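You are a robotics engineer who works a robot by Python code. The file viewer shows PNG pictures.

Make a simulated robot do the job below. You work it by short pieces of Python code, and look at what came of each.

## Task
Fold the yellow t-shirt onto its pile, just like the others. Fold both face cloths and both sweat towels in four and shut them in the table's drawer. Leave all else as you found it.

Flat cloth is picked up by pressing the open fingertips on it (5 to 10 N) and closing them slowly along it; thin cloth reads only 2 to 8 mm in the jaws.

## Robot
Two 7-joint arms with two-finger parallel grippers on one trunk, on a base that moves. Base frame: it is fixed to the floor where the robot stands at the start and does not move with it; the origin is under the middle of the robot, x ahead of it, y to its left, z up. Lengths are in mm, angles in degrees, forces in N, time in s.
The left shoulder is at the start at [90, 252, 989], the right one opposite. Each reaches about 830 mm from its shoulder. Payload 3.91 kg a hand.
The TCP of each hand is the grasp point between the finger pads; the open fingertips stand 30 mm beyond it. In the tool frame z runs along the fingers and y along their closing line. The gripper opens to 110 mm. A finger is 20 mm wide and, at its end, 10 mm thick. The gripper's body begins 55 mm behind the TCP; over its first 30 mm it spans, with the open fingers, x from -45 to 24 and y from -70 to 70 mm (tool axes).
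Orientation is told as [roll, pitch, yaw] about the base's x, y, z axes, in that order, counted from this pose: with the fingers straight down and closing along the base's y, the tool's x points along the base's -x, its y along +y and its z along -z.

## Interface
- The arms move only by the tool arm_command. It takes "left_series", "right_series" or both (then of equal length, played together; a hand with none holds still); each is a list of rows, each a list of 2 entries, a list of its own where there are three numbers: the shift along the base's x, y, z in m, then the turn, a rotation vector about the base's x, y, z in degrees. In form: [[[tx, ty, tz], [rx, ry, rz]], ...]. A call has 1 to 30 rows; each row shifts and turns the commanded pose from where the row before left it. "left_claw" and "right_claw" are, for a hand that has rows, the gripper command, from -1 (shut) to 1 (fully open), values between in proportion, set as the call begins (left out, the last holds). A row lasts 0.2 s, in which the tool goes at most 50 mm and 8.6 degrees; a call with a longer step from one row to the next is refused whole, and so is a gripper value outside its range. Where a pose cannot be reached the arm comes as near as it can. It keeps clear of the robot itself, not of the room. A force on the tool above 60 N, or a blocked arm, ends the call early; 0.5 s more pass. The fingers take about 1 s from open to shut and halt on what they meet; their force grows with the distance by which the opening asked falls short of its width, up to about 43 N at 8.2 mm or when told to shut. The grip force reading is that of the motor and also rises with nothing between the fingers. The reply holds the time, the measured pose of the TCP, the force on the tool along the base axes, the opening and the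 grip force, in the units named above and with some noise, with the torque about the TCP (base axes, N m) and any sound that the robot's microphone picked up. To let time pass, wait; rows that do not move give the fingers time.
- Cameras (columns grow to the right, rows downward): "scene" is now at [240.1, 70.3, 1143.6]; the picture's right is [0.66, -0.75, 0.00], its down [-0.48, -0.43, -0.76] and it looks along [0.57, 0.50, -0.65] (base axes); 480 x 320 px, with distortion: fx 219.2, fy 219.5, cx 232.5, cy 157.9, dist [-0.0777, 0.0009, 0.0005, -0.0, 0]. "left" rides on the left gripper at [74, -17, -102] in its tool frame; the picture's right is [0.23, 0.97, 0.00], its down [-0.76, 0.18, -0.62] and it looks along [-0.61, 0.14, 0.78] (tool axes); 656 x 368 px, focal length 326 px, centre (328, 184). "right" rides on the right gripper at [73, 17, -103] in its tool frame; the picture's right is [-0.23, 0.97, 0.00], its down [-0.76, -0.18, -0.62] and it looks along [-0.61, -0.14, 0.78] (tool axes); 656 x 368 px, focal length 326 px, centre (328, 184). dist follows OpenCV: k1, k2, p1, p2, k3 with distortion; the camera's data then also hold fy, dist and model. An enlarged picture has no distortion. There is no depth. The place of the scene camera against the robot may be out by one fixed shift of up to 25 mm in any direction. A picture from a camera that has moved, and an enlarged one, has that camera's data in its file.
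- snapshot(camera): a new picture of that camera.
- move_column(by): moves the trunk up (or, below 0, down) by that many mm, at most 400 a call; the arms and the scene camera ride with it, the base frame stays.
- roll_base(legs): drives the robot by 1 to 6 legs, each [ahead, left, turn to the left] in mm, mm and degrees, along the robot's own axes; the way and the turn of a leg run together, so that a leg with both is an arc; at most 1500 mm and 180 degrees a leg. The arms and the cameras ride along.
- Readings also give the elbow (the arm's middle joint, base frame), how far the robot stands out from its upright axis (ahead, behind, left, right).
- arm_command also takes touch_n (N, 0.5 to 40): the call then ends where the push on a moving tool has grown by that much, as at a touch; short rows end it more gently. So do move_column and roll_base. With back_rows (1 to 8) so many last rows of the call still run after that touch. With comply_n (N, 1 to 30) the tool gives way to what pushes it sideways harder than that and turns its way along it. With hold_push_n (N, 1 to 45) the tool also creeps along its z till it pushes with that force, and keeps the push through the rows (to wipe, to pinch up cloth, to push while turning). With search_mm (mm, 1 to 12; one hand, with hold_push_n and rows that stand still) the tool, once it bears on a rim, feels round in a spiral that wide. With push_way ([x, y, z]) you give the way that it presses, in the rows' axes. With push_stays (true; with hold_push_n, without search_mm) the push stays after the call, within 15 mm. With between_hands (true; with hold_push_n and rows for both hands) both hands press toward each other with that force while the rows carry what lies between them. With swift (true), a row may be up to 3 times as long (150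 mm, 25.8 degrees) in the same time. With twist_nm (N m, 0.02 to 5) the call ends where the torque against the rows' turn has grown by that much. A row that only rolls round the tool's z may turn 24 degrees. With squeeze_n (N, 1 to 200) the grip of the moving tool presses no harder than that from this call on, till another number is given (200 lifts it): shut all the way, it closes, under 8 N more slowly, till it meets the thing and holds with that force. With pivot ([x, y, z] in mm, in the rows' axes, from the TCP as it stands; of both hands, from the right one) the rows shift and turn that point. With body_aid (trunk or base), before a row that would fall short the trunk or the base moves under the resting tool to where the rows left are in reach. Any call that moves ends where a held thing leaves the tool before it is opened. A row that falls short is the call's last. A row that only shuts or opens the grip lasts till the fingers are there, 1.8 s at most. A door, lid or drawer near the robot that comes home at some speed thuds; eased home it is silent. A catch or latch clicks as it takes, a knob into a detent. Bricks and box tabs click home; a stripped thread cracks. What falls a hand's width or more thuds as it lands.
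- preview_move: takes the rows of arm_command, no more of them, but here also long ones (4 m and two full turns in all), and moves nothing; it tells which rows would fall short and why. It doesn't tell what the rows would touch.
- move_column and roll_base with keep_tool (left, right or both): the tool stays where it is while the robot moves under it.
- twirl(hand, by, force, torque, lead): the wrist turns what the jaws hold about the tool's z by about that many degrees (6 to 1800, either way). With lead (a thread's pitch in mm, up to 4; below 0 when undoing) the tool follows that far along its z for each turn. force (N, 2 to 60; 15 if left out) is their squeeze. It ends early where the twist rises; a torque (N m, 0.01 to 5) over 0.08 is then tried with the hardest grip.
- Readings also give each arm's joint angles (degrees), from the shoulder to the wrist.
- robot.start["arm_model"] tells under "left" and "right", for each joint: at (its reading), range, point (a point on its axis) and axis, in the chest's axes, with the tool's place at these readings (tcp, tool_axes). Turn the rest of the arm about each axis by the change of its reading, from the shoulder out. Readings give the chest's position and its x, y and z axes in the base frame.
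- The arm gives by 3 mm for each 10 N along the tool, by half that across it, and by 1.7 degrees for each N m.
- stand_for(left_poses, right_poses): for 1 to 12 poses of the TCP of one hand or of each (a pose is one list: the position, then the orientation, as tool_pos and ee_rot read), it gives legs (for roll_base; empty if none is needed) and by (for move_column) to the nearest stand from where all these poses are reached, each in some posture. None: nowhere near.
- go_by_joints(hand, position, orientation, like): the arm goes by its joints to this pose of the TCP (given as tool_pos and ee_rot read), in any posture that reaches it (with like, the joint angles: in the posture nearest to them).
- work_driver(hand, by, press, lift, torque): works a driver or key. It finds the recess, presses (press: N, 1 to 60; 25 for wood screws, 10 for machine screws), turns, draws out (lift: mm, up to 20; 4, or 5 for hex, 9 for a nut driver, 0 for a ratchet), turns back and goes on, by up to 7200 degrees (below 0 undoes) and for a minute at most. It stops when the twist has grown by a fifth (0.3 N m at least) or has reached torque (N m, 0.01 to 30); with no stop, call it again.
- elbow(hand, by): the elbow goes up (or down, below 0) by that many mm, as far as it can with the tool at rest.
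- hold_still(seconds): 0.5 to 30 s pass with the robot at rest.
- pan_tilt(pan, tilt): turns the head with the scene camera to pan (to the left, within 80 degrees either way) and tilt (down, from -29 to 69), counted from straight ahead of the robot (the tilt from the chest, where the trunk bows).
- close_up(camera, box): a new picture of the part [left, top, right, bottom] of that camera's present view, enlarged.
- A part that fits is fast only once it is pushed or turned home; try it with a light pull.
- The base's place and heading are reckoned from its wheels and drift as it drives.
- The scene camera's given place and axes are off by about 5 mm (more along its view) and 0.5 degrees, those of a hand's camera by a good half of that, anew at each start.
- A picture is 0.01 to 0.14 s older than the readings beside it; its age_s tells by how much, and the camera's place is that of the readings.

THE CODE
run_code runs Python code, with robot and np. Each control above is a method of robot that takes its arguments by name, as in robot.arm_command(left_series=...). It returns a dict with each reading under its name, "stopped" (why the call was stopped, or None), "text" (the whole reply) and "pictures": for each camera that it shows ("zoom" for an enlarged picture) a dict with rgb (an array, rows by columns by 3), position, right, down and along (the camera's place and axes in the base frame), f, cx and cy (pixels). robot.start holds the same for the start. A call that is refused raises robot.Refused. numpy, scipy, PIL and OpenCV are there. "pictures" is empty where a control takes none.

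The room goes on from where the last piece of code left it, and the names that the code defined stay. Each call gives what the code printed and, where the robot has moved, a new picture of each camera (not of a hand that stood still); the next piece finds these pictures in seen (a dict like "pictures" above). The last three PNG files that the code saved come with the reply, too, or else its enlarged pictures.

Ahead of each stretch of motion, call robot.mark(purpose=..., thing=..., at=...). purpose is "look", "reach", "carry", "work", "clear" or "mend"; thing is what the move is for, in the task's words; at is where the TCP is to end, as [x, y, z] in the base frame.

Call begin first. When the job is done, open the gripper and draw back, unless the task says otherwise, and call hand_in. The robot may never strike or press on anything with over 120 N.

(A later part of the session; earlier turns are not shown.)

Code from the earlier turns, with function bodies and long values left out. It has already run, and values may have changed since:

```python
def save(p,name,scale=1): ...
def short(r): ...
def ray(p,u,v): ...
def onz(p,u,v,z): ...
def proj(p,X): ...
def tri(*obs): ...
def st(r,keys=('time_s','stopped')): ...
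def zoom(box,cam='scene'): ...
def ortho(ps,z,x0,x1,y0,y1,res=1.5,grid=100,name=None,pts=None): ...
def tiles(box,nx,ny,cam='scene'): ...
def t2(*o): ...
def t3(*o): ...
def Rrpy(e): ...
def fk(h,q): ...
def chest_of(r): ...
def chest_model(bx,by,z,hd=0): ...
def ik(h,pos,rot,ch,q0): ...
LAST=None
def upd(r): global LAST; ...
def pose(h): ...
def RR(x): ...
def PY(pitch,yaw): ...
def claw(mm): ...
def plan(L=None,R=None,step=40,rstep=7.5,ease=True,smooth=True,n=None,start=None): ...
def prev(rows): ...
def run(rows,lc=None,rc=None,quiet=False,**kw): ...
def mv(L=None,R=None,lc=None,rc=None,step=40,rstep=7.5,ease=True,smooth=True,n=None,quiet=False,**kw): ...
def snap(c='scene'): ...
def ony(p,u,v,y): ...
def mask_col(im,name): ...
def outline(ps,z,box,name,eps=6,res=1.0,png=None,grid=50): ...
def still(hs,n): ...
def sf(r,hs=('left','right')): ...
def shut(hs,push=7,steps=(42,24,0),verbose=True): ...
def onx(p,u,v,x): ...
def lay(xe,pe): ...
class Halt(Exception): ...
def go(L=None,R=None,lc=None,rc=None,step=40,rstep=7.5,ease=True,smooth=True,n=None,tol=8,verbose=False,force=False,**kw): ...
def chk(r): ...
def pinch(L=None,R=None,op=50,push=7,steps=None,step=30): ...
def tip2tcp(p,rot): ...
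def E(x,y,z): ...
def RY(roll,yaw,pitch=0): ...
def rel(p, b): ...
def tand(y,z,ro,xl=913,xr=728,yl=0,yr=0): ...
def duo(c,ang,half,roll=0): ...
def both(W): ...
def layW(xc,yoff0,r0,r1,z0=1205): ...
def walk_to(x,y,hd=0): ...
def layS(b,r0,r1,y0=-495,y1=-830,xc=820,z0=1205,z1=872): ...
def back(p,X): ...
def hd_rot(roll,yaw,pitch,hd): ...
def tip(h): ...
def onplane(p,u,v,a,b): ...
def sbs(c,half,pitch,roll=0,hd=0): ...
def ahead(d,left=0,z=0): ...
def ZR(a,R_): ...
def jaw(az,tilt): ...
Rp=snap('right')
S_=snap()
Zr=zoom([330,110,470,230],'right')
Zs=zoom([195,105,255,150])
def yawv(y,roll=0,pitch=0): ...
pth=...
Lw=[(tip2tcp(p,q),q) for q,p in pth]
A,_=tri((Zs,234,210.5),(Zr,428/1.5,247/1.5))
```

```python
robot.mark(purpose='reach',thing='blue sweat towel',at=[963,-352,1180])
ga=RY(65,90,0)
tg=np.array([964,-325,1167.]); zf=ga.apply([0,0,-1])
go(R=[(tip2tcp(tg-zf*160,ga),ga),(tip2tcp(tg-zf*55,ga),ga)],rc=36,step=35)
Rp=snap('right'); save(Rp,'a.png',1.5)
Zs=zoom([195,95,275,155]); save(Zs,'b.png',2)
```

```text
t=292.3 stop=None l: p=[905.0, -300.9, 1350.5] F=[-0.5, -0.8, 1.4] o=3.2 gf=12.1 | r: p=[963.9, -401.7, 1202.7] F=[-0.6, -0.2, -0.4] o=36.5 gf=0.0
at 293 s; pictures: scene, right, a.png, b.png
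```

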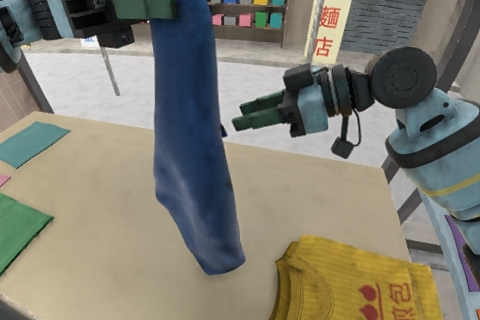

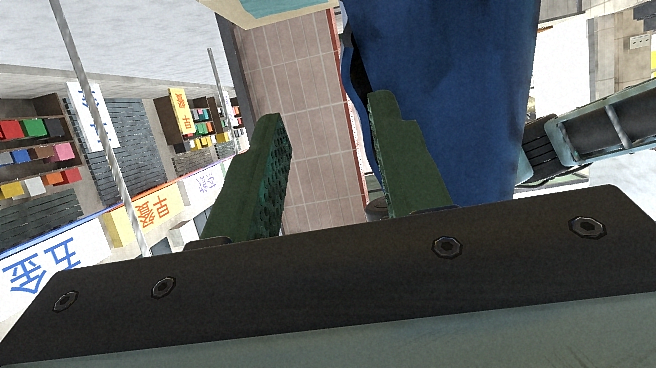

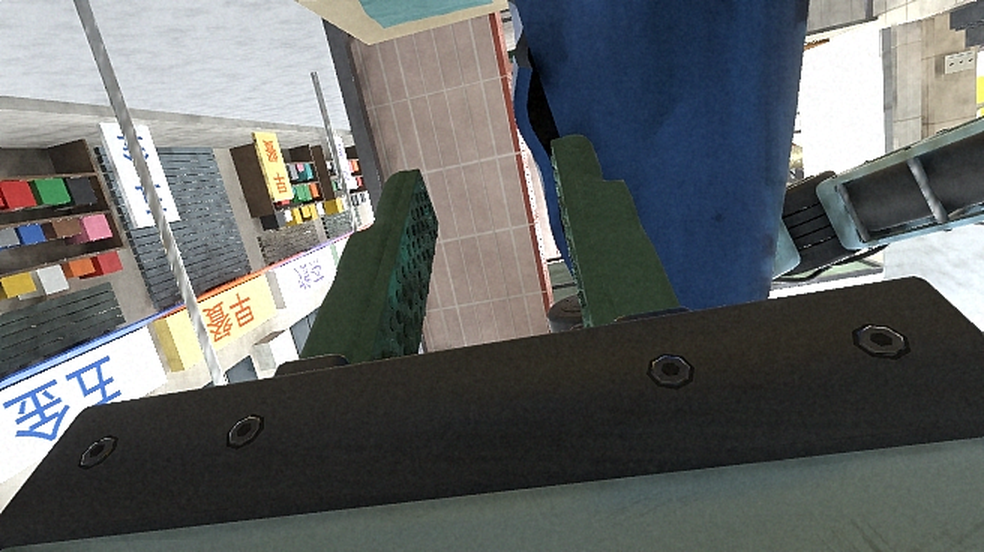

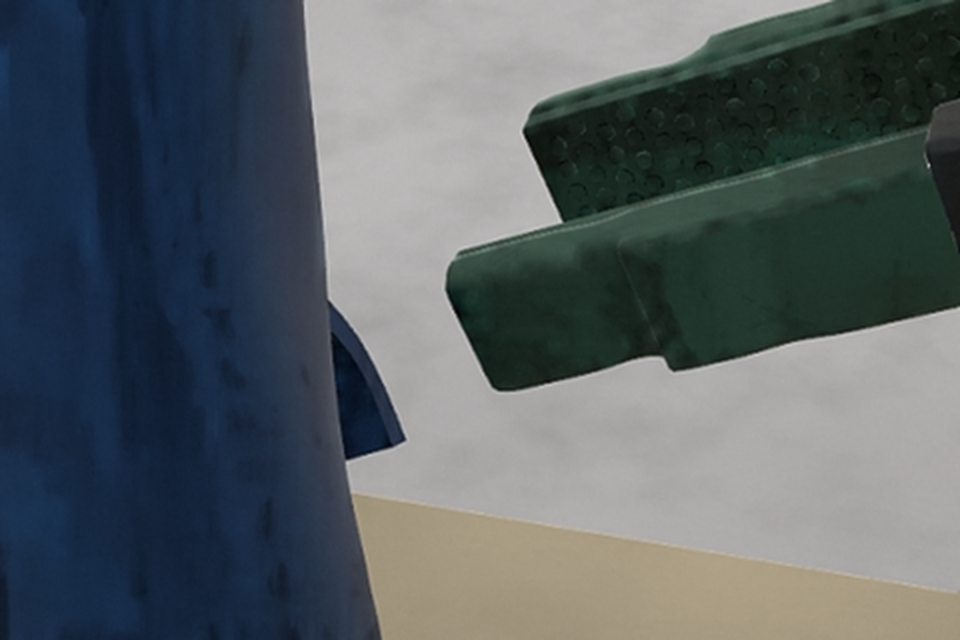

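```python
Zr2=zoom([300,10,440,150],'right'); save(Zr2,'a.png',1.5)
Rp=snap('right'); Zs=zoom([195,95,275,155]); save(Zs,'b.png',2)
print(tri((Zs,200,221),(Rp,349,44)), tri((Rp,349,44),(Zr,428/1.5,247/1.5)))
for uv in ((349,44),(344,70),(352,90),(362,115),(358,65),(366,90)): print(uv,ony(Rp,*uv,-355),ony(Rp,*uv,-340))
```

```text
(array([ 950.6, -365.6, 1158.8]), [6.7, 6.7]) (array([ 950.3, -356.6, 1152.5]), [3.6, 3.6])
(349, 44) [ 947. -355. 1152.] [ 947. -340. 1149.]
(344, 70) [ 952. -355. 1163.] [ 952. -340. 1161.]
(352, 90) [ 950. -355. 1173.] [ 950. -340. 1172.]
(362, 115) [ 947. -355. 1186.] [ 947. -340. 1187.]
(358, 65) [ 944. -355. 1162.] [ 944. -340. 1160.]
(366, 90) [ 943. -355. 1174.] [ 942. -340. 1174.]
at 293 s; pictures: a.png, b.png
```

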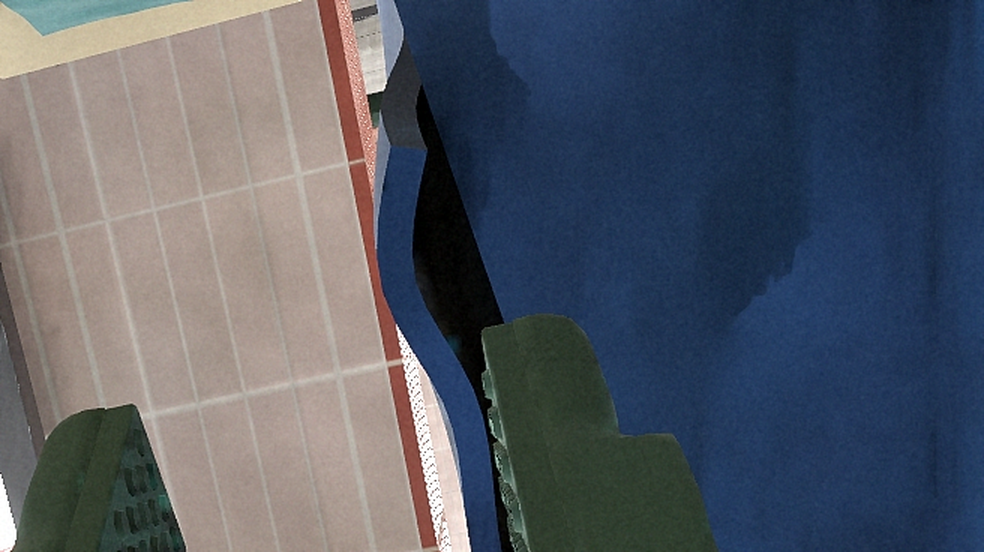

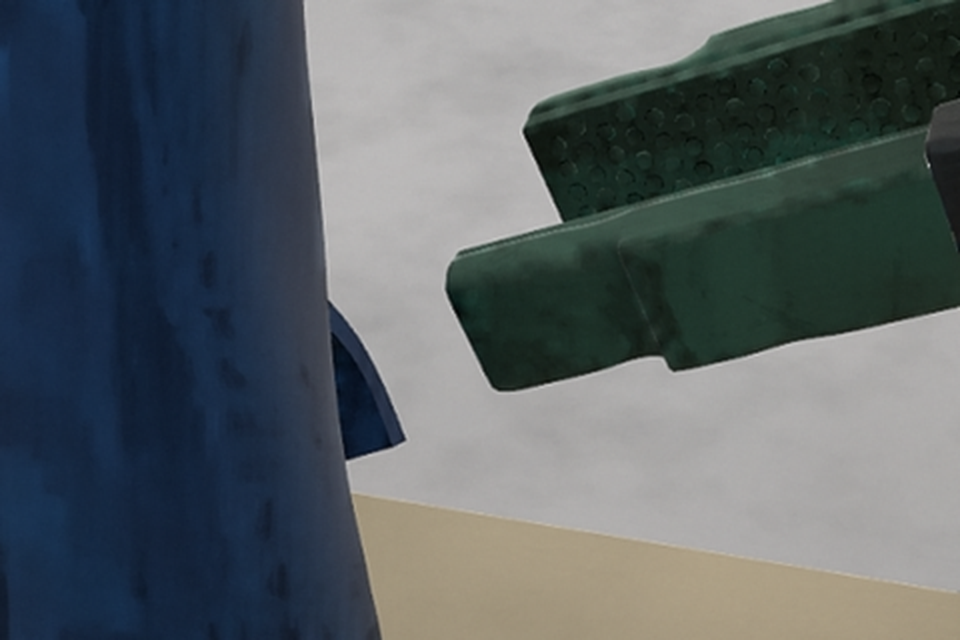

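```python
tg=np.array([959,-330,1163.])
go(R=[(tip2tcp(tg-zf*32+[-1,0,0],ga),ga),(tip2tcp(tg,ga),ga)],step=14)
Zr2=zoom([220,20,460,180],'right'); save(Zr2,'a.png',1.5)
Zs=zoom([185,95,265,155]); save(Zs,'b.png',2)
```

```text
t=294.3 stop=None l: p=[905.0, -300.9, 1350.4] F=[-0.4, -0.9, 1.4] o=3.2 gf=11.9 | r: p=[959.8, -357.5, 1175.7] F=[-0.1, 0.4, -0.4] o=36.5 gf=0.1
at 295 s; pictures: scene, right, a.png, b.png
```

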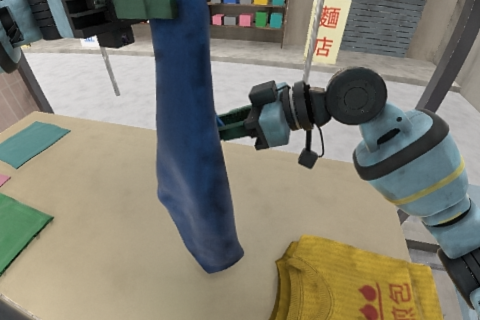

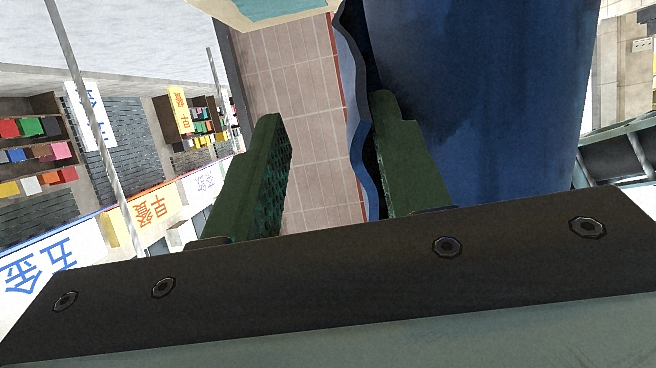

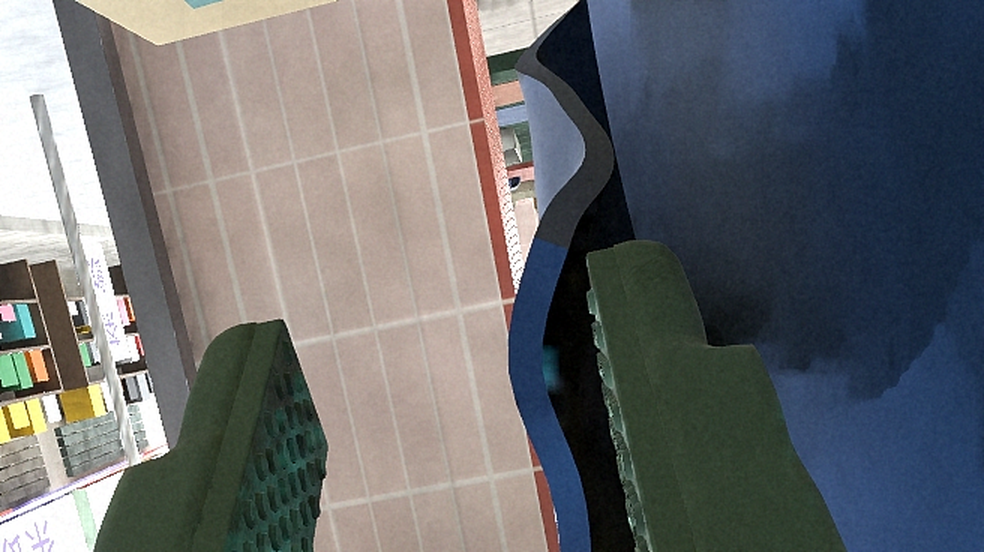

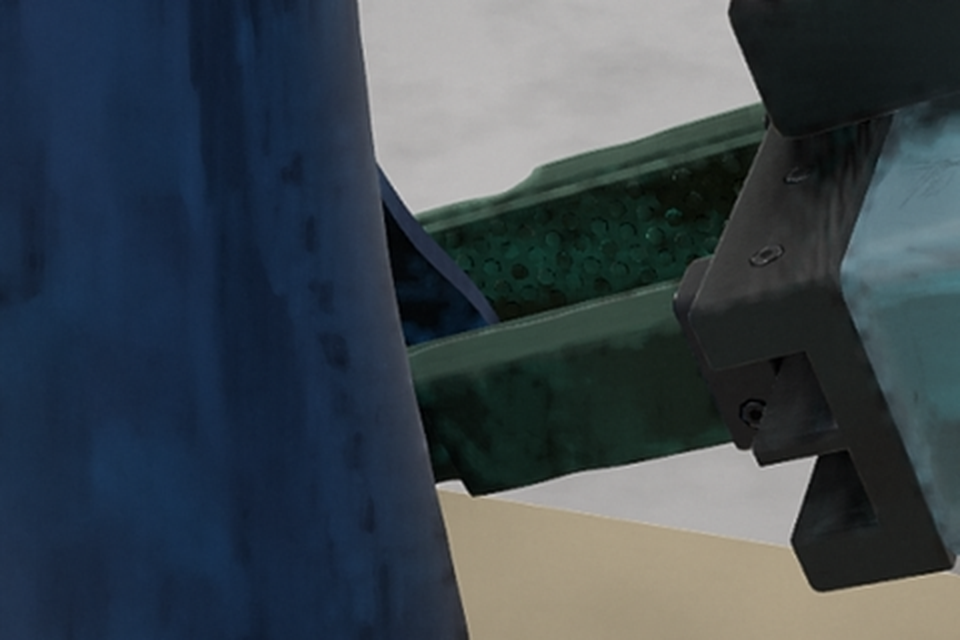

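```python
r=upd(robot.arm_command(**still(['right'],3),right_claw=-1)); sf(r)
if r['right_opening']<1.5: raise Halt('empty')
robot.mark(purpose='work',thing='blue sweat towel',at=[920,-420,1310])
pl=[(jaw(-112,62),[900,-305,1345]),(jaw(-138,34),[905,-275,1335]),(RY(-5,-360,-15),[915,-245,1320]),(RY(5,-395,-25),[920,-215,1305]),(RY(10,-420,-28),[920,-200,1295])]
pr=[(RY(62,90,-3),[965,-335,1170]),(RY(55,90,-8),[965,-350,1185]),(RY(42,90,-15),[955,-375,1215]),(RY(28,90,-22),[935,-400,1260]),(RY(15,90,-28),[920,-410,1295])]
go(L=[(tip2tcp(p,q),q) for q,p in pl],R=[(tip2tcp(p,q),q) for q,p in pr],rstep=6.5,lc=0,rc=0,verbose=True)
S_=snap(); save(S_,'a.png',2)
```

```text
t=298.9 stop=None l: p=[905.1, -300.7, 1350.3] F=[-0.6, -0.8, 1.3] o=3.2 gf=11.9 | r: p=[958.9, -357.9, 1175.8] F=[-0.6, 0.1, -0.1] o=2.9 gf=43.0
PREVIEW left hand would fall short: row 16 (row 16: joint 6, 7 at its end (1 is at the shoulder); short by 5.0 mm and 9.0 degrees; another posture of the arm reaches the last pose; with body_aid the robot looks for a place from which the rows are in reach)
Traceback (most recent call last):
  File "code102", line 6, in <module>
    go(L=[(tip2tcp(p,q),q) for q,p in pl],R=[(tip2tcp(p,q),q) for q,p in pr],rstep=6.5,lc=0,rc=0,verbose=True)
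    ~~^^^^^^^^^^^^^^^^^^^^^^^^^^^^^^^^^^^^^^^^^^^^^^^^^^^^^^^^^^^^^^^^^^^^^^^^^^^^^^^^^^^^^^^^^^^^^^^^^^^^^^^^
  File "code25", line 8, in go
    if not force: raise Halt('not moved')
                  ^^^^^^^^^^^^^^^^^^^^^^^
Halt: not moved
at 299 s; pictures: scene, right
```

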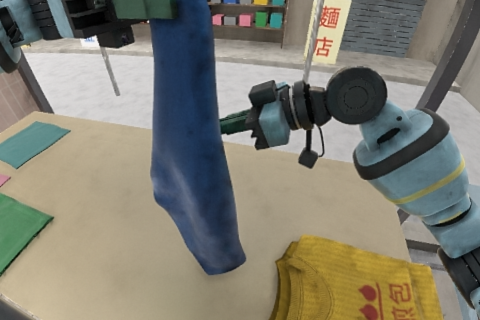

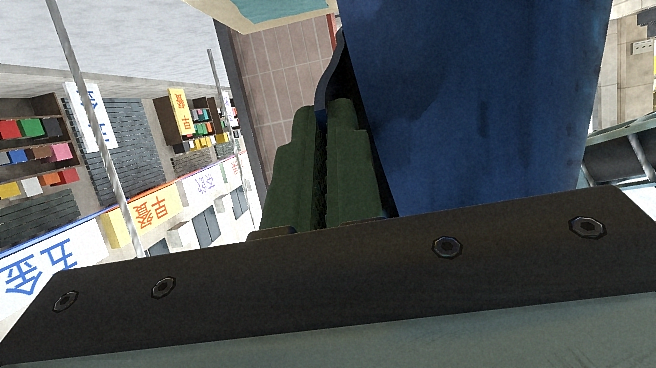

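```python
pl=[(jaw(-112,62),[900,-305,1345]),(jaw(-138,34),[905,-280,1335]),(RY(-5,-355,-15),[910,-255,1320]),(RY(-2,-385,-25),[910,-235,1305]),(RY(0,-410,-28),[910,-225,1295])]
pr=[(RY(62,90,-3),[965,-335,1170]),(RY(55,90,-8),[965,-355,1185]),(RY(42,90,-15),[950,-385,1215]),(RY(28,90,-22),[930,-420,1260]),(RY(15,90,-28),[910,-435,1295])]
go(L=[(tip2tcp(p,q),q) for q,p in pl],R=[(tip2tcp(p,q),q) for q,p in pr],rstep=6.5,lc=0,rc=0,verbose=True)
S_=snap(); save(S_,'a.png',2)
```

```text
t=307.2 stop=None
left: p=[895.9, -225.4, 1322.2] rot=[22.1, -17.5, -53.4] F=[-0.9, -0.5, 0.5] open=3.4 gf=11.9 j=[152.2, 55.4, -88.8, 117.3, -74.4, 98.8, -166.9] el=[689.1, 31.0, 1364.9]
right: p=[897.1, -441.8, 1321.0] rot=[-27.9, -15.1, 90.1] F=[0.2, 0.5, -0.9] open=2.5 gf=43.4 j=[129.8, 10.4, -64.3, 101.4, 88.7, -102.0, 6.5] el=[842.1, -762.9, 1352.9]
base=[505.8, -477.2, 0.3] chest=[520.1, -478.3, 1220.2] cx=[0.9544, 0.0025, -0.2984] trav=[-470.0, 45.0] out=[420.0, 280.0, 580.0, 350.0] head=[15.0, 42.0]
left joints allow a turn about the tool's z of: [0.0, -340.0]
right joints allow a turn about the tool's z of: [160.0, -170.0]
stops so far: 2, the hardest at 77 N
at 307 s; pictures: scene, right, left, a.png
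```

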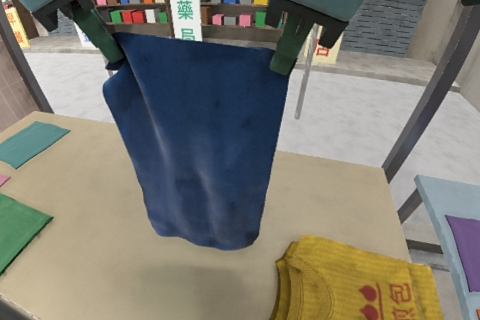

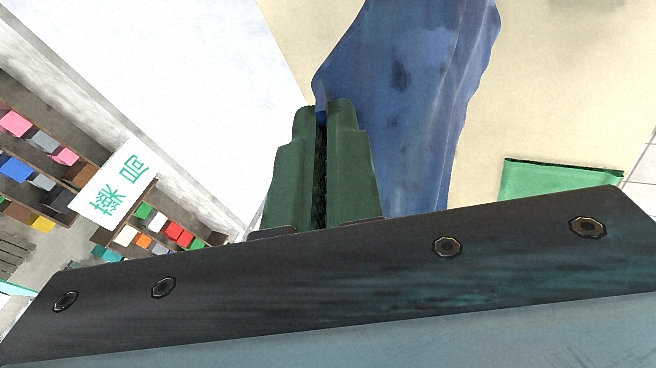

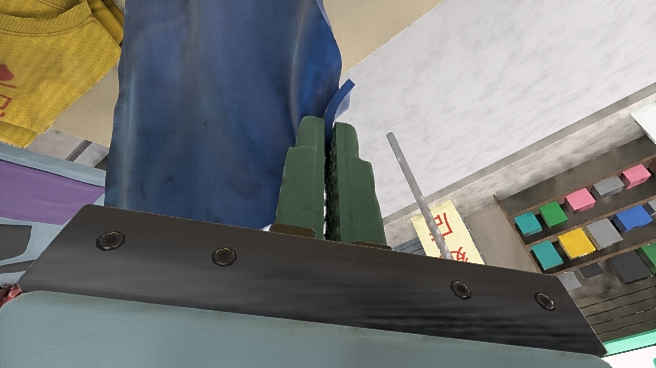

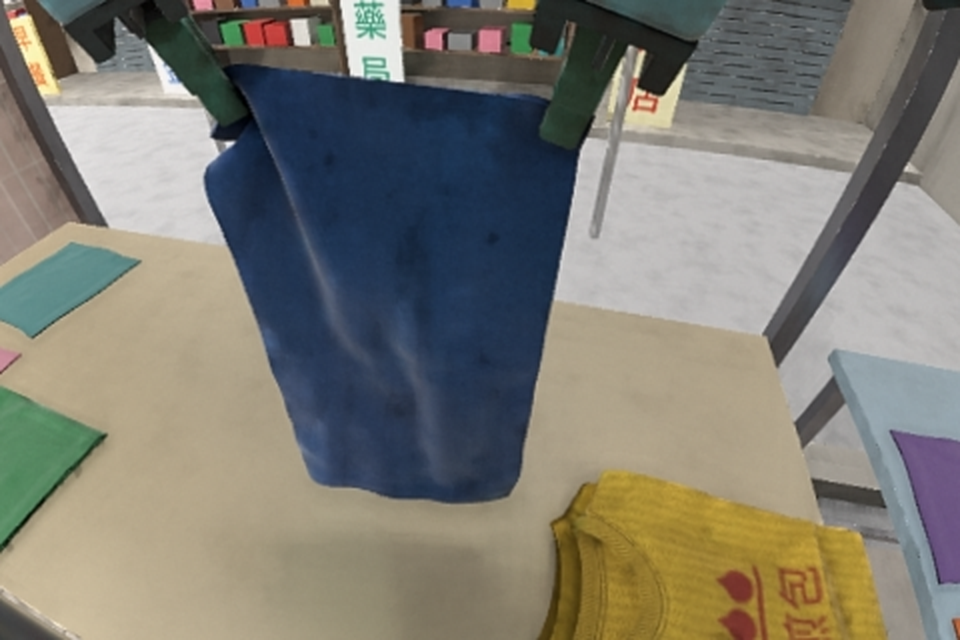

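```python
S_=snap(); a,b=tip('left'),tip('right'); print(a,b,np.linalg.norm(a-b))
for uv in ((103,89),(155,240),(257,246),(290,73),(115,33),(275,50)): print(uv,onplane(S_,*uv,a,b).round())
save(zoom([80,20,300,265]),'a.png',2)
save(zoom([100,0,420,230],'left'),'b.png',1.5)
save(zoom([290,0,560,220],'right'),'c.png',1.5)
```

```text
[ 909.94465407 -225.38082237 1295.69061818] [ 911.1258185  -434.86876185 1295.40245416] 209.49146754128896
(103, 89) [ 910. -187. 1249.]
(155, 240) [ 910. -148.  777.]
(257, 246) [ 911. -444.  900.]
(290, 73) [ 911. -449. 1295.]
(115, 33) [ 910. -239. 1327.]
(275, 50) [ 911. -431. 1317.]
at 310 s; pictures: a.png, b.png, c.png
```

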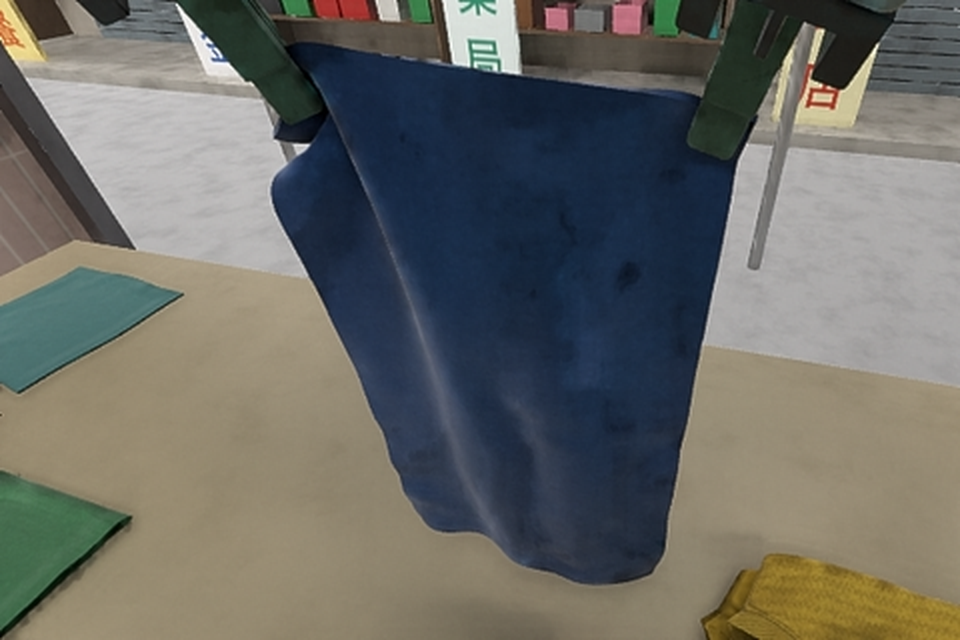

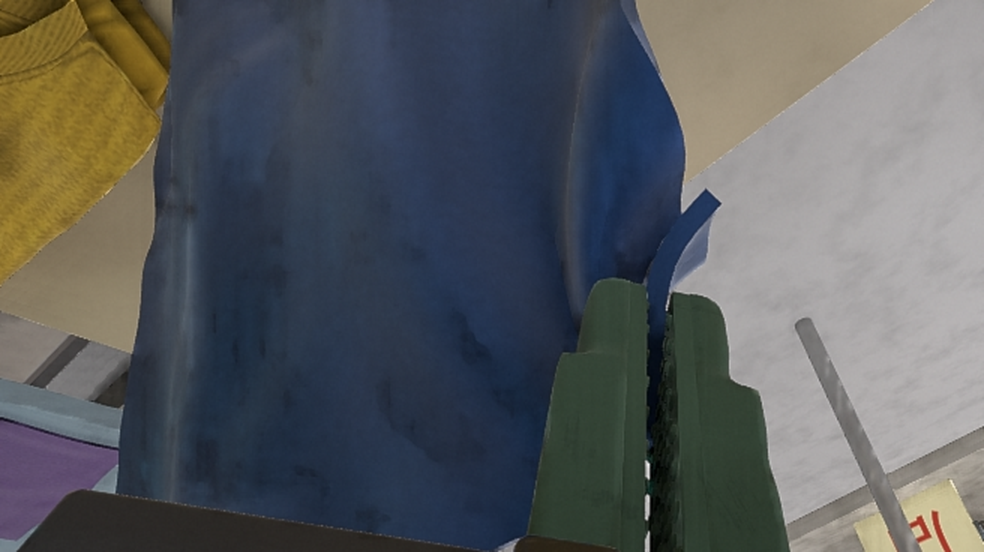

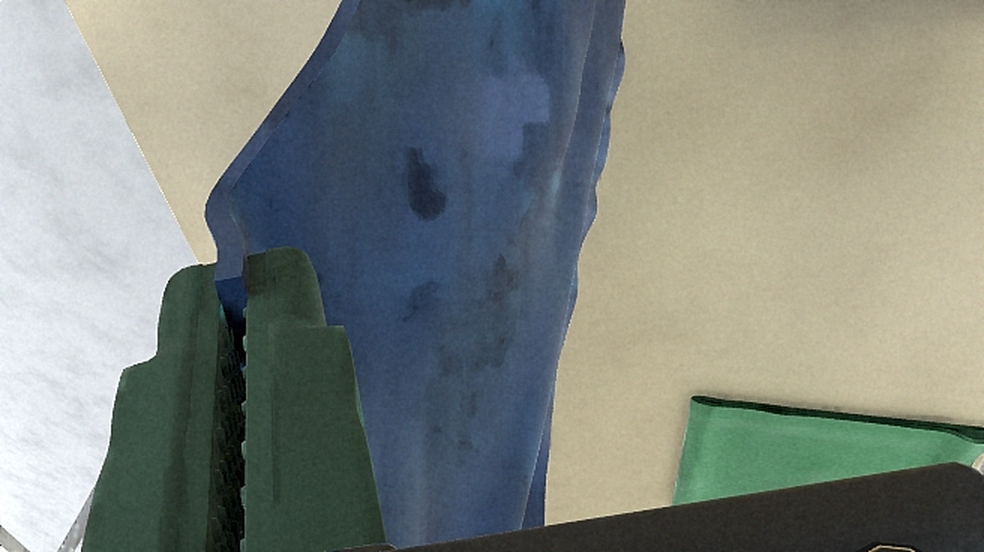

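```python
bx,by=LAST['robot x, y, heading'][:2]
def bl(x,yc,z,pitch,yawL,b=None,half=105,rollL=5):
    c=np.array([x,yc,z],float)
    if b is not None: c[:2]+=np.array([bx,by])-np.array(b)
    a=RY(rollL,yawL,pitch); q=RY(8,90,pitch)
    return (tip2tcp(c+[0,half,0],a),a),(tip2tcp(c-[0,half,0],q),q)
for b,y1,y2 in (((280,130),-415,-400),((280,130),-425,-410),((280,180),-425,-415),((320,130),-425,-410)):
    W=[bl(660,25,1275,-25,y1,b),bl(640,25,1225,-22,y1,b),bl(790,25,1080,-22,(y1+y2)/2,b),bl(990,25,945,-35,y2,b),bl(865,25,985,-25,y2,b),bl(712,25,862,-15,y1,b),bl(670,25,817,-10,y1,b)]
    print(b,y1,y2); prev(plan(**both(W)))
```

```text
(280, 130) -415 -400
39 rows: every row is in reach
(280, 130) -425 -410
39 rows: every row is in reach
(280, 180) -425 -415
42 rows: left hand would fall short: row 13, 14, 15 (row 13: joint 7 at its end (1 is at the shoulder); short by 21.0 mm and 1.0 degrees; another posture of the arm reaches the last pose; with body_aid the robot looks for a place from which the rows are in reach)
(320, 130) -425 -410
39 rows: left hand would fall short: row 4, 5, 6 (row 4: the arm would meet the robot's body; short by 33.0 mm and 4.0 degrees; another posture of the arm reaches the last pose; with body_aid the robot looks for a place from which the rows are in reach)
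right hand would fall short: row 1, 2, 3, 4, 5, 6 (row 1: the arm would meet the robot's body; short by 5.0 mm and 0.0 degrees; another posture of the arm reaches the last pose; with body_aid the robot looks for a place from which the rows are in reach)
at 310 s; pictures: scene
```

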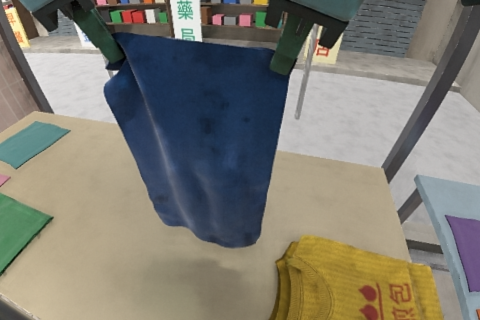

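```python
robot.mark(purpose='carry',thing='blue sweat towel',at=[660,25,1290])
walk_to(280,125,0)
upd(robot.pan_tilt(pan=-8,tilt=45))
bx,by=LAST['robot x, y, heading'][:2]
go(**both([bl(655,20,1275,-25,-424,half=108)]),step=30,verbose=True)
S_=snap(); save(S_,'a.png',2)
a,b=tip('left'),tip('right'); print(a,b)
```

```text
t=316.2 stop=None
left: p=[679.0, 387.0, 1321.6] rot=[22.0, -17.6, -53.8] F=[-0.7, -0.2, 0.1] open=3.4 gf=12.7 j=[152.1, 55.4, -88.9, 117.3, -74.4, 98.8, -166.8] el=[473.9, 643.9, 1364.8]
right: p=[677.8, 170.7, 1320.4] rot=[-27.9, -15.0, 89.7] F=[0.4, 0.8, -1.1] open=2.5 gf=43.1 j=[129.7, 10.4, -64.2, 101.5, 88.6, -102.0, 6.5] el=[621.0, -151.0, 1352.0]
base=[280.9, 136.6, -0.3] chest=[301.1, 136.8, 1220.1] cx=[0.9544, -0.0057, -0.2983] trav=[-469.0, 45.0] out=[420.0, 280.0, 580.0, 350.0] head=[15.0, 42.0]
stops so far: 2, the hardest at 77 N
PREVIEW left hand would fall short: row 5, 6, 7, 8, 9, 10 (row 5: the arm would meet the robot's body; short by 28.0 mm and 2.0 degrees; no clear posture reaches the last pose from here; it does with the base -141.0 mm ahead and -141.0 to the left; with body_aid the robot looks for a place from which the rows are in reach)
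Traceback (most recent call last):
  File "code106", line 5, in <module>
    go(**both([bl(655,20,1275,-25,-424,half=108)]),step=30,verbose=True)
    ~~^^^^^^^^^^^^^^^^^^^^^^^^^^^^^^^^^^^^^^^^^^^^^^^^^^^^^^^^^^^^^^^^^^
  File "code25", line 8, in go
    if not force: raise Halt('not moved')
                  ^^^^^^^^^^^^^^^^^^^^^^^
Halt: not moved
at 318 s; pictures: scene, right, left
```

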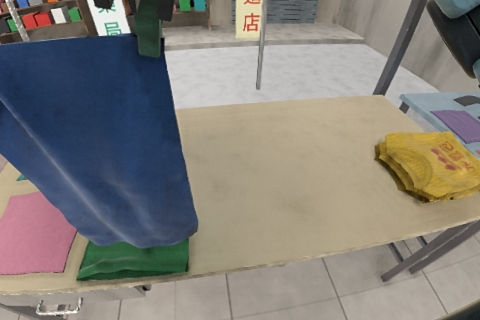

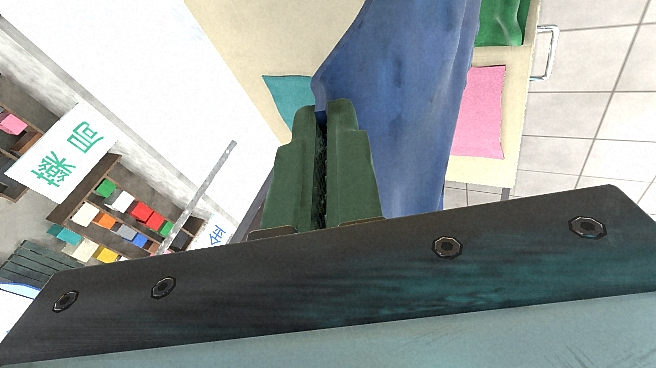

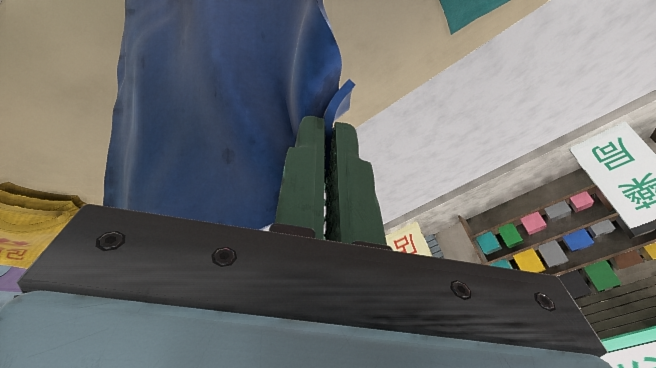

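```python
for x0,z0,p0,x1,z1,p1 in ((690,1260,-22,650,1215,-15),(690,1250,-18,665,1200,-15),(700,1270,-25,680,1235,-22)):
    W=[bl(x0,25,z0,p0,-422,half=107),bl(x1,22,z1,p1,-424,half=107),bl(790,22,1070,-22,-417,half=107),bl(990,22,945,-35,-408,half=107)]
    print(x0,x1); prev(plan(**both(W),step=30))
```

```text
690 650
26 rows: every row is in reach
690 665
26 rows: every row is in reach
700 680
26 rows: every row is in reach
at 318 s; pictures: scene
```

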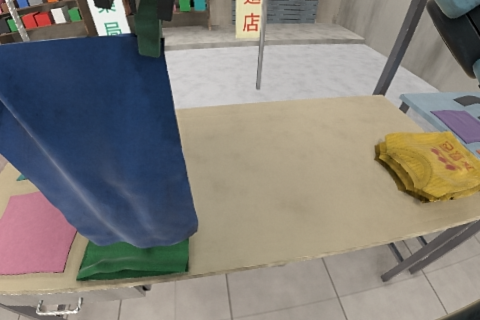

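```python
W=[bl(695,40,1272,-22,-421,half=107),bl(640,22,1255,-12,-424,half=108)]
go(**both(W),step=30,verbose=True)
S_=snap(); save(S_,'a.png',2)
```

```text
t=320.4 stop=None
left: p=[634.3, 127.4, 1284.2] rot=[12.8, -0.7, -64.6] F=[-0.2, 0.0, -0.4] open=3.2 gf=12.4 j=[146.8, 10.2, -86.0, 98.0, -61.9, 99.5, -154.8] el=[578.1, 415.9, 1426.1]
right: p=[633.8, -90.4, 1284.2] rot=[-12.2, -8.2, 89.7] F=[0.0, 0.0, -0.3] open=2.5 gf=42.7 j=[130.5, 53.9, -66.1, 119.6, 115.9, -106.6, -15.3] el=[513.1, -370.0, 1310.1]
base=[280.9, 136.5, -0.3] chest=[301.4, 136.3, 1219.6] cx=[0.9539, -0.0056, -0.3] trav=[-469.0, 45.0] out=[400.0, 280.0, 340.0, 580.0] head=[-8.0, 45.0]
left joints allow a turn about the tool's z of: [20.0, -20.0]
right joints allow a turn about the tool's z of: [200.0, -160.0]
stops so far: 2, the hardest at 77 N
at 321 s; pictures: scene, right, left, a.png
```

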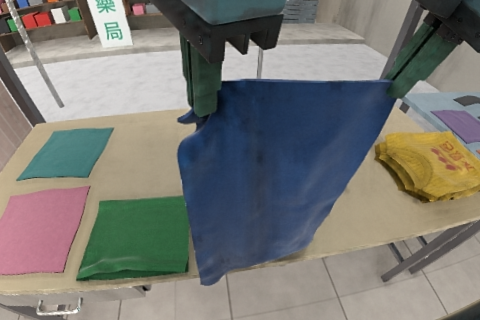

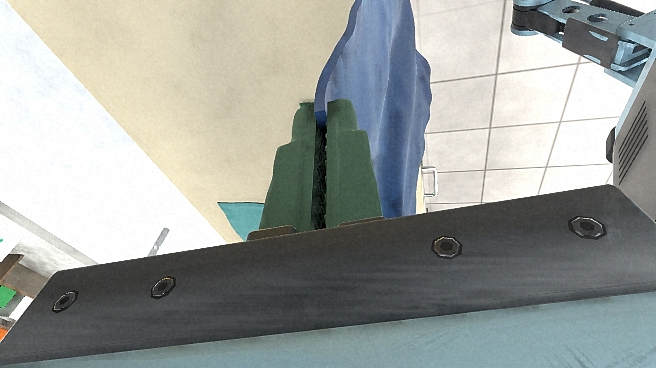

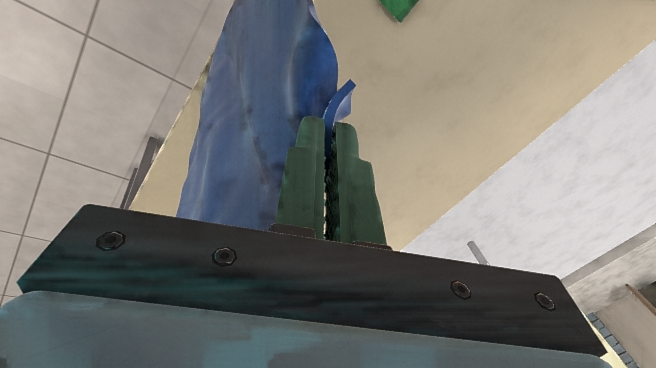

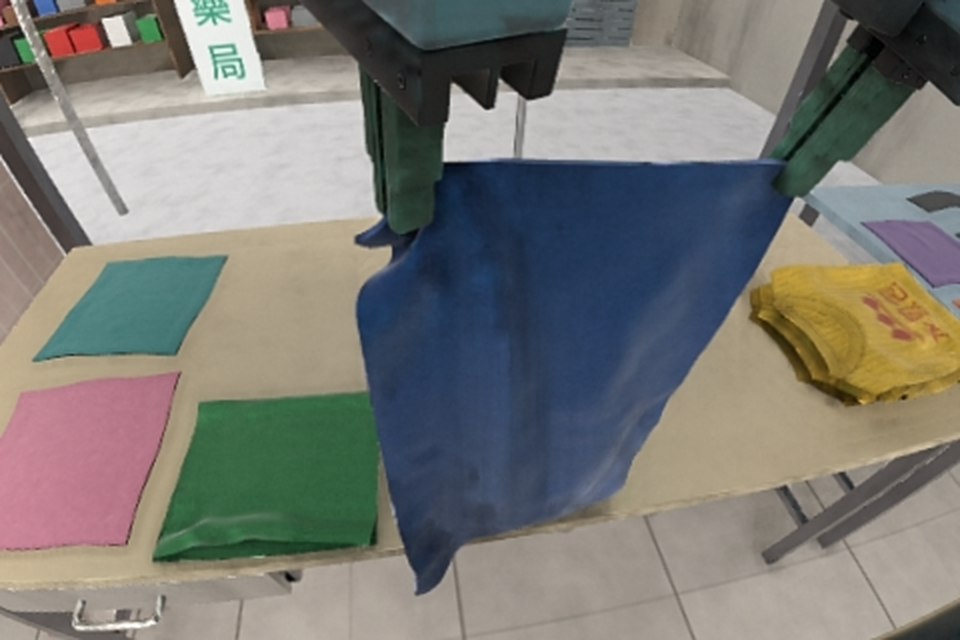

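```python
robot.mark(purpose='work',thing='blue sweat towel',at=[985,10,970])
W=[bl(612,10,1225,-6,-424,half=108),bl(612,8,1150,-6,-424,half=108),bl(700,8,1085,-15,-421,half=108),bl(830,8,1010,-25,-415,half=108),bl(985,8,945,-35,-408,half=108)]
go(**both(W),step=28,verbose=True)
S_=snap(); T=tiles([150,140,400,290],2,2)
ortho(T,804,580,1000,-200,240,res=0.7,grid=50,name='a.png')
```

```text
t=325.7 stop=None
left: p=[966.8, 113.7, 970.0] rot=[30.9, -18.5, -55.0] F=[-1.3, -0.1, 0.3] open=3.4 gf=11.9 j=[108.3, -8.4, -115.4, 44.8, -106.3, 57.6, -163.9] el=[647.0, 311.0, 1205.0]
right: p=[967.6, -102.9, 969.0] rot=[-34.5, -7.6, 90.5] F=[0.4, 0.5, -0.9] open=2.5 gf=43.5 j=[95.9, 35.7, -86.1, 73.6, 63.3, -53.7, -43.6] el=[599.9, -287.9, 1157.1]
base=[280.8, 136.5, -0.3] chest=[301.0, 136.2, 1219.3] cx=[0.9537, -0.0056, -0.3006] trav=[-469.0, 45.0] out=[710.0, 280.0, 320.0, 490.0] head=[-8.0, 44.9]
left joints allow a turn about the tool's z of: [10.0, -350.0]
right joints allow a turn about the tool's z of: [280.0, -130.0]
stops so far: 2, the hardest at 77 N
at 327 s; pictures: scene, right, left, a.png
```

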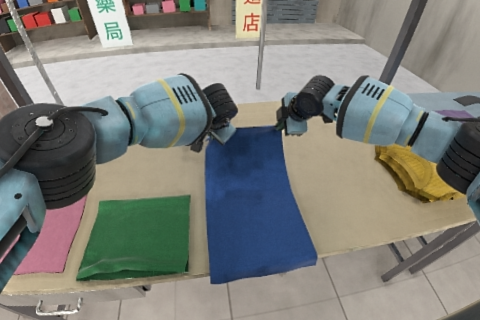

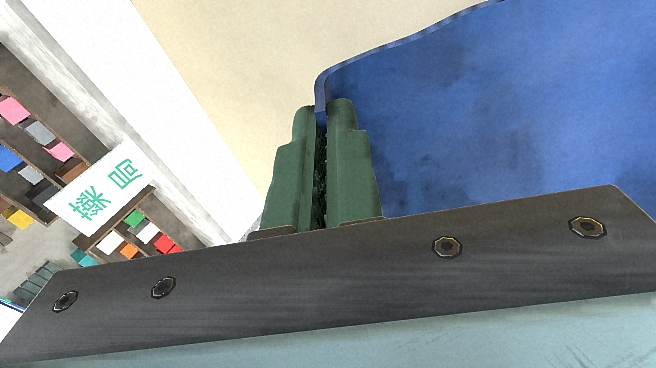

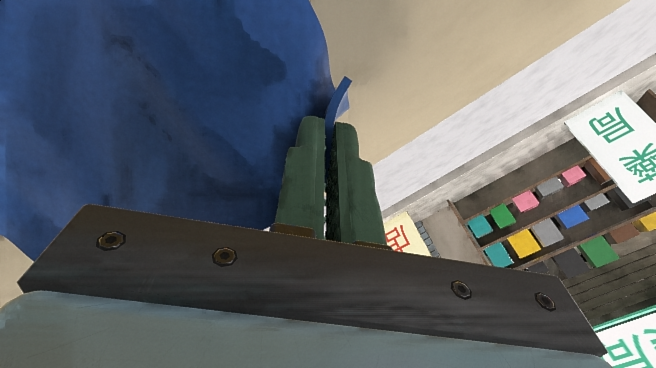

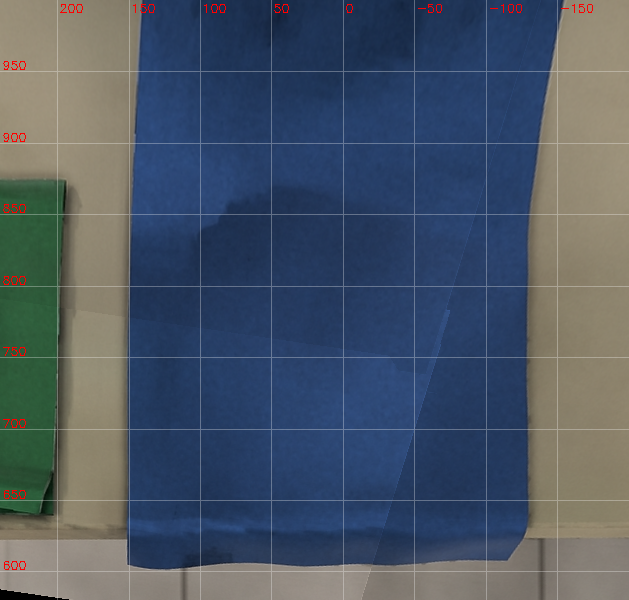

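```python
go(**both([bl(1036,8,940,-42,-404,half=108)]),step=22,verbose=True)
S_=snap(); T=tiles([150,140,400,290],2,2)
ortho(T,804,580,1000,-200,240,res=0.7,grid=50,name='a.png')
```

```text
PREVIEW left hand would fall short: row 4 (row 4: joint 7 at its end (1 is at the shoulder); short by 8.0 mm and 1.0 degrees; the last pose is in reach with the trunk moved by -50.0 mm; with body_aid the robot looks for a place from which the rows are in reach)
Traceback (most recent call last):
  File "code110", line 1, in <module>
    go(**both([bl(1036,8,940,-42,-404,half=108)]),step=22,verbose=True)
    ~~^^^^^^^^^^^^^^^^^^^^^^^^^^^^^^^^^^^^^^^^^^^^^^^^^^^^^^^^^^^^^^^^^
  File "code25", line 8, in go
    if not force: raise Halt('not moved')
                  ^^^^^^^^^^^^^^^^^^^^^^^
Halt: not moved
at 327 s; pictures: scene
```

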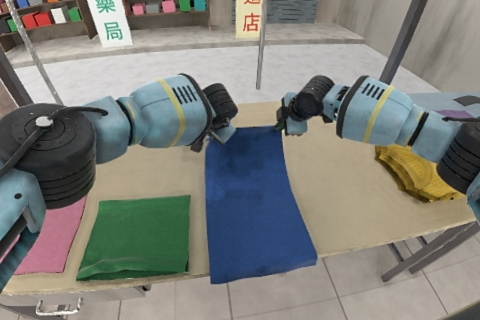

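```python
go(**both([bl(1018,8,990,-45,-400,half=108)]),step=22,verbose=True)
S_=snap(); T=tiles([150,140,400,290],2,2)
ortho(T,804,580,1000,-200,240,res=0.7,grid=50,name='a.png')
```

```text
t=327.7 stop=None
left: p=[997.2, 113.2, 1010.8] rot=[36.3, -29.0, -51.3] F=[-2.0, -0.4, 0.8] open=3.4 gf=12.9 j=[110.8, -8.9, -116.8, 43.8, -113.1, 53.7, -151.2] el=[646.0, 308.1, 1217.9]
right: p=[996.9, -102.5, 1011.1] rot=[-44.9, -8.2, 89.6] F=[0.3, 1.1, -1.1] open=2.5 gf=43.6 j=[97.0, 35.3, -84.3, 73.8, 53.7, -49.5, -37.1] el=[601.9, -286.0, 1164.2]
base=[280.9, 136.4, -0.3] chest=[301.2, 135.9, 1219.2] cx=[0.9537, -0.0056, -0.3008] trav=[-469.0, 45.0] out=[750.0, 280.0, 320.0, 490.0] head=[-8.0, 45.0]
left joints allow a turn about the tool's z of: [20.0, -340.0]
right joints allow a turn about the tool's z of: [280.0, -160.0]
stops so far: 2, the hardest at 77 N
at 328 s; pictures: scene, right, left, a.png
```

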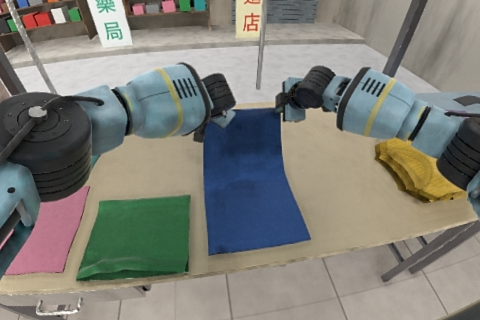

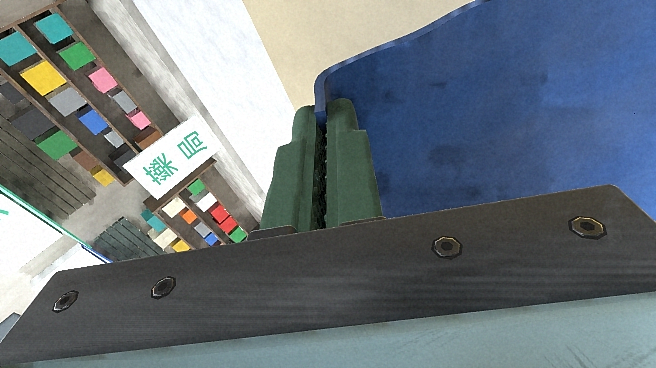

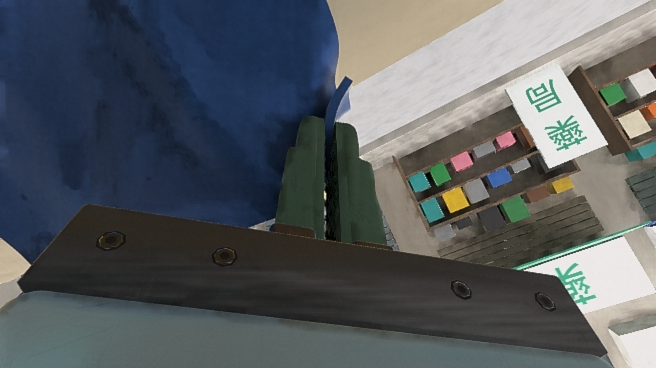

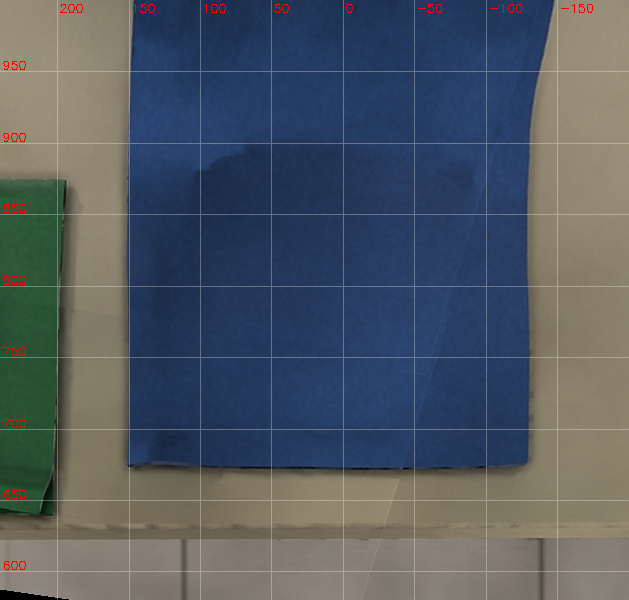

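```python
robot.mark(purpose='work',thing='blue sweat towel',at=[690,8,845])
W=[bl(950,8,1005,-38,-408,half=108),bl(880,8,1000,-30,-416,half=108),bl(800,8,950,-26,-422,half=108),bl(728,8,868,-24,-426,half=108)]
go(**both(W),step=26,verbose=True)
S_=snap(); T=tiles([150,140,400,290],2,2)
ortho(T,804,580,1000,-200,240,res=0.7,grid=50,name='a.png')
Lp,Rp=snap('left'),snap('right')
```

```text
t=331.6 stop=None
left: p=[715.8, 114.9, 895.9] rot=[23.8, -5.1, -68.2] F=[-0.6, 0.0, 0.5] open=3.2 gf=12.0 j=[114.1, -0.3, -122.7, 101.4, -114.1, 67.6, -135.4] el=[652.9, 359.2, 1237.0]
right: p=[715.1, -104.1, 895.5] rot=[-24.5, -7.9, 89.9] F=[0.6, 0.3, -0.5] open=2.5 gf=43.0 j=[84.1, 60.2, -92.0, 124.7, 45.8, -63.3, -14.4] el=[492.0, -391.2, 1138.0]
base=[280.9, 136.5, -0.3] chest=[300.5, 136.2, 1220.4] cx=[0.9547, -0.0056, -0.2976] trav=[-469.0, 45.0] out=[460.0, 280.0, 320.0, 590.0] head=[-8.0, 44.9]
left joints allow a turn about the tool's z of: [40.0, -350.0]
right joints allow a turn about the tool's z of: [270.0, -180.0]
stops so far: 2, the hardest at 77 N
at 332 s; pictures: scene, right, left, a.png
```

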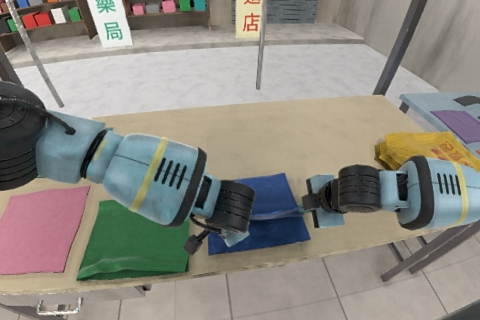

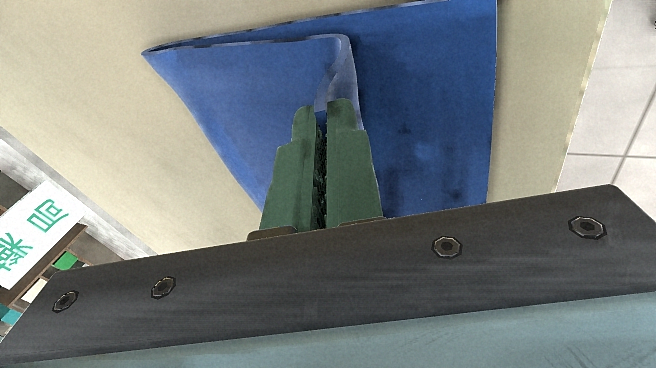

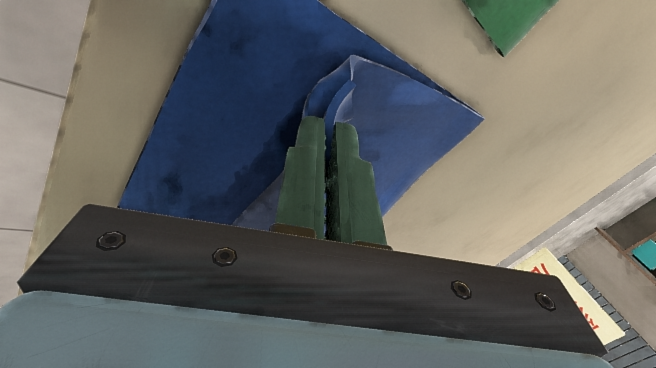

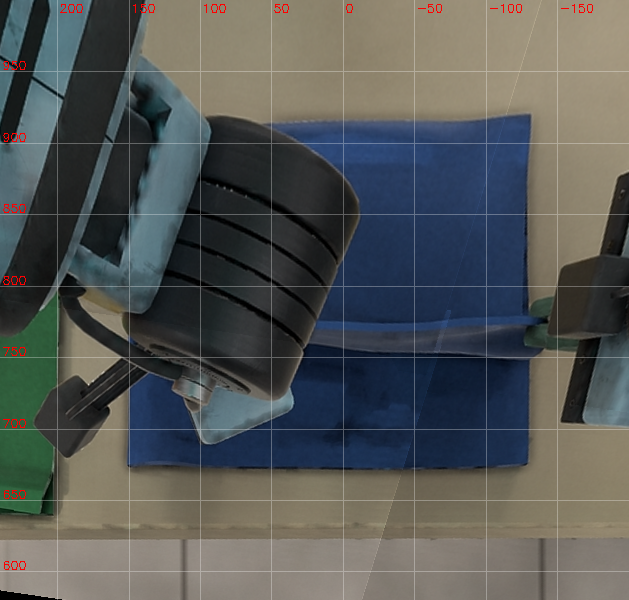

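```python
print('R tail',onz(Rp,497,10,803).round(),'R side',onz(Rp,420,2,803).round(),'L tail',onz(Lp,213,3,804).round(),'L side',onz(Lp,330,12,804).round())
al=RY(12,-442,-30); ar=RY(4,90,-32)
go(L=[(tip2tcp([708,118,845],al),al),(tip2tcp([690,119,823],al),al)],R=[(tip2tcp([706,-104,845],ar),ar),(tip2tcp([688,-106,821],ar),ar)],step=20)
Lp,Rp=snap('left'),snap('right')
```

```text
R tail [ 664. -119.  803.] R side [ 697. -127.  803.] L tail [679. 128. 804.] L side [733. 154. 804.]
t=333.4 stop=None l: p=[675.2, 113.4, 848.5] F=[-0.8, -0.2, 0.9] o=3.4 gf=12.2 | r: p=[673.2, -107.2, 846.2] F=[0.5, 0.9, -0.8] o=2.5 gf=42.2
at 333 s; pictures: scene, right, left
```

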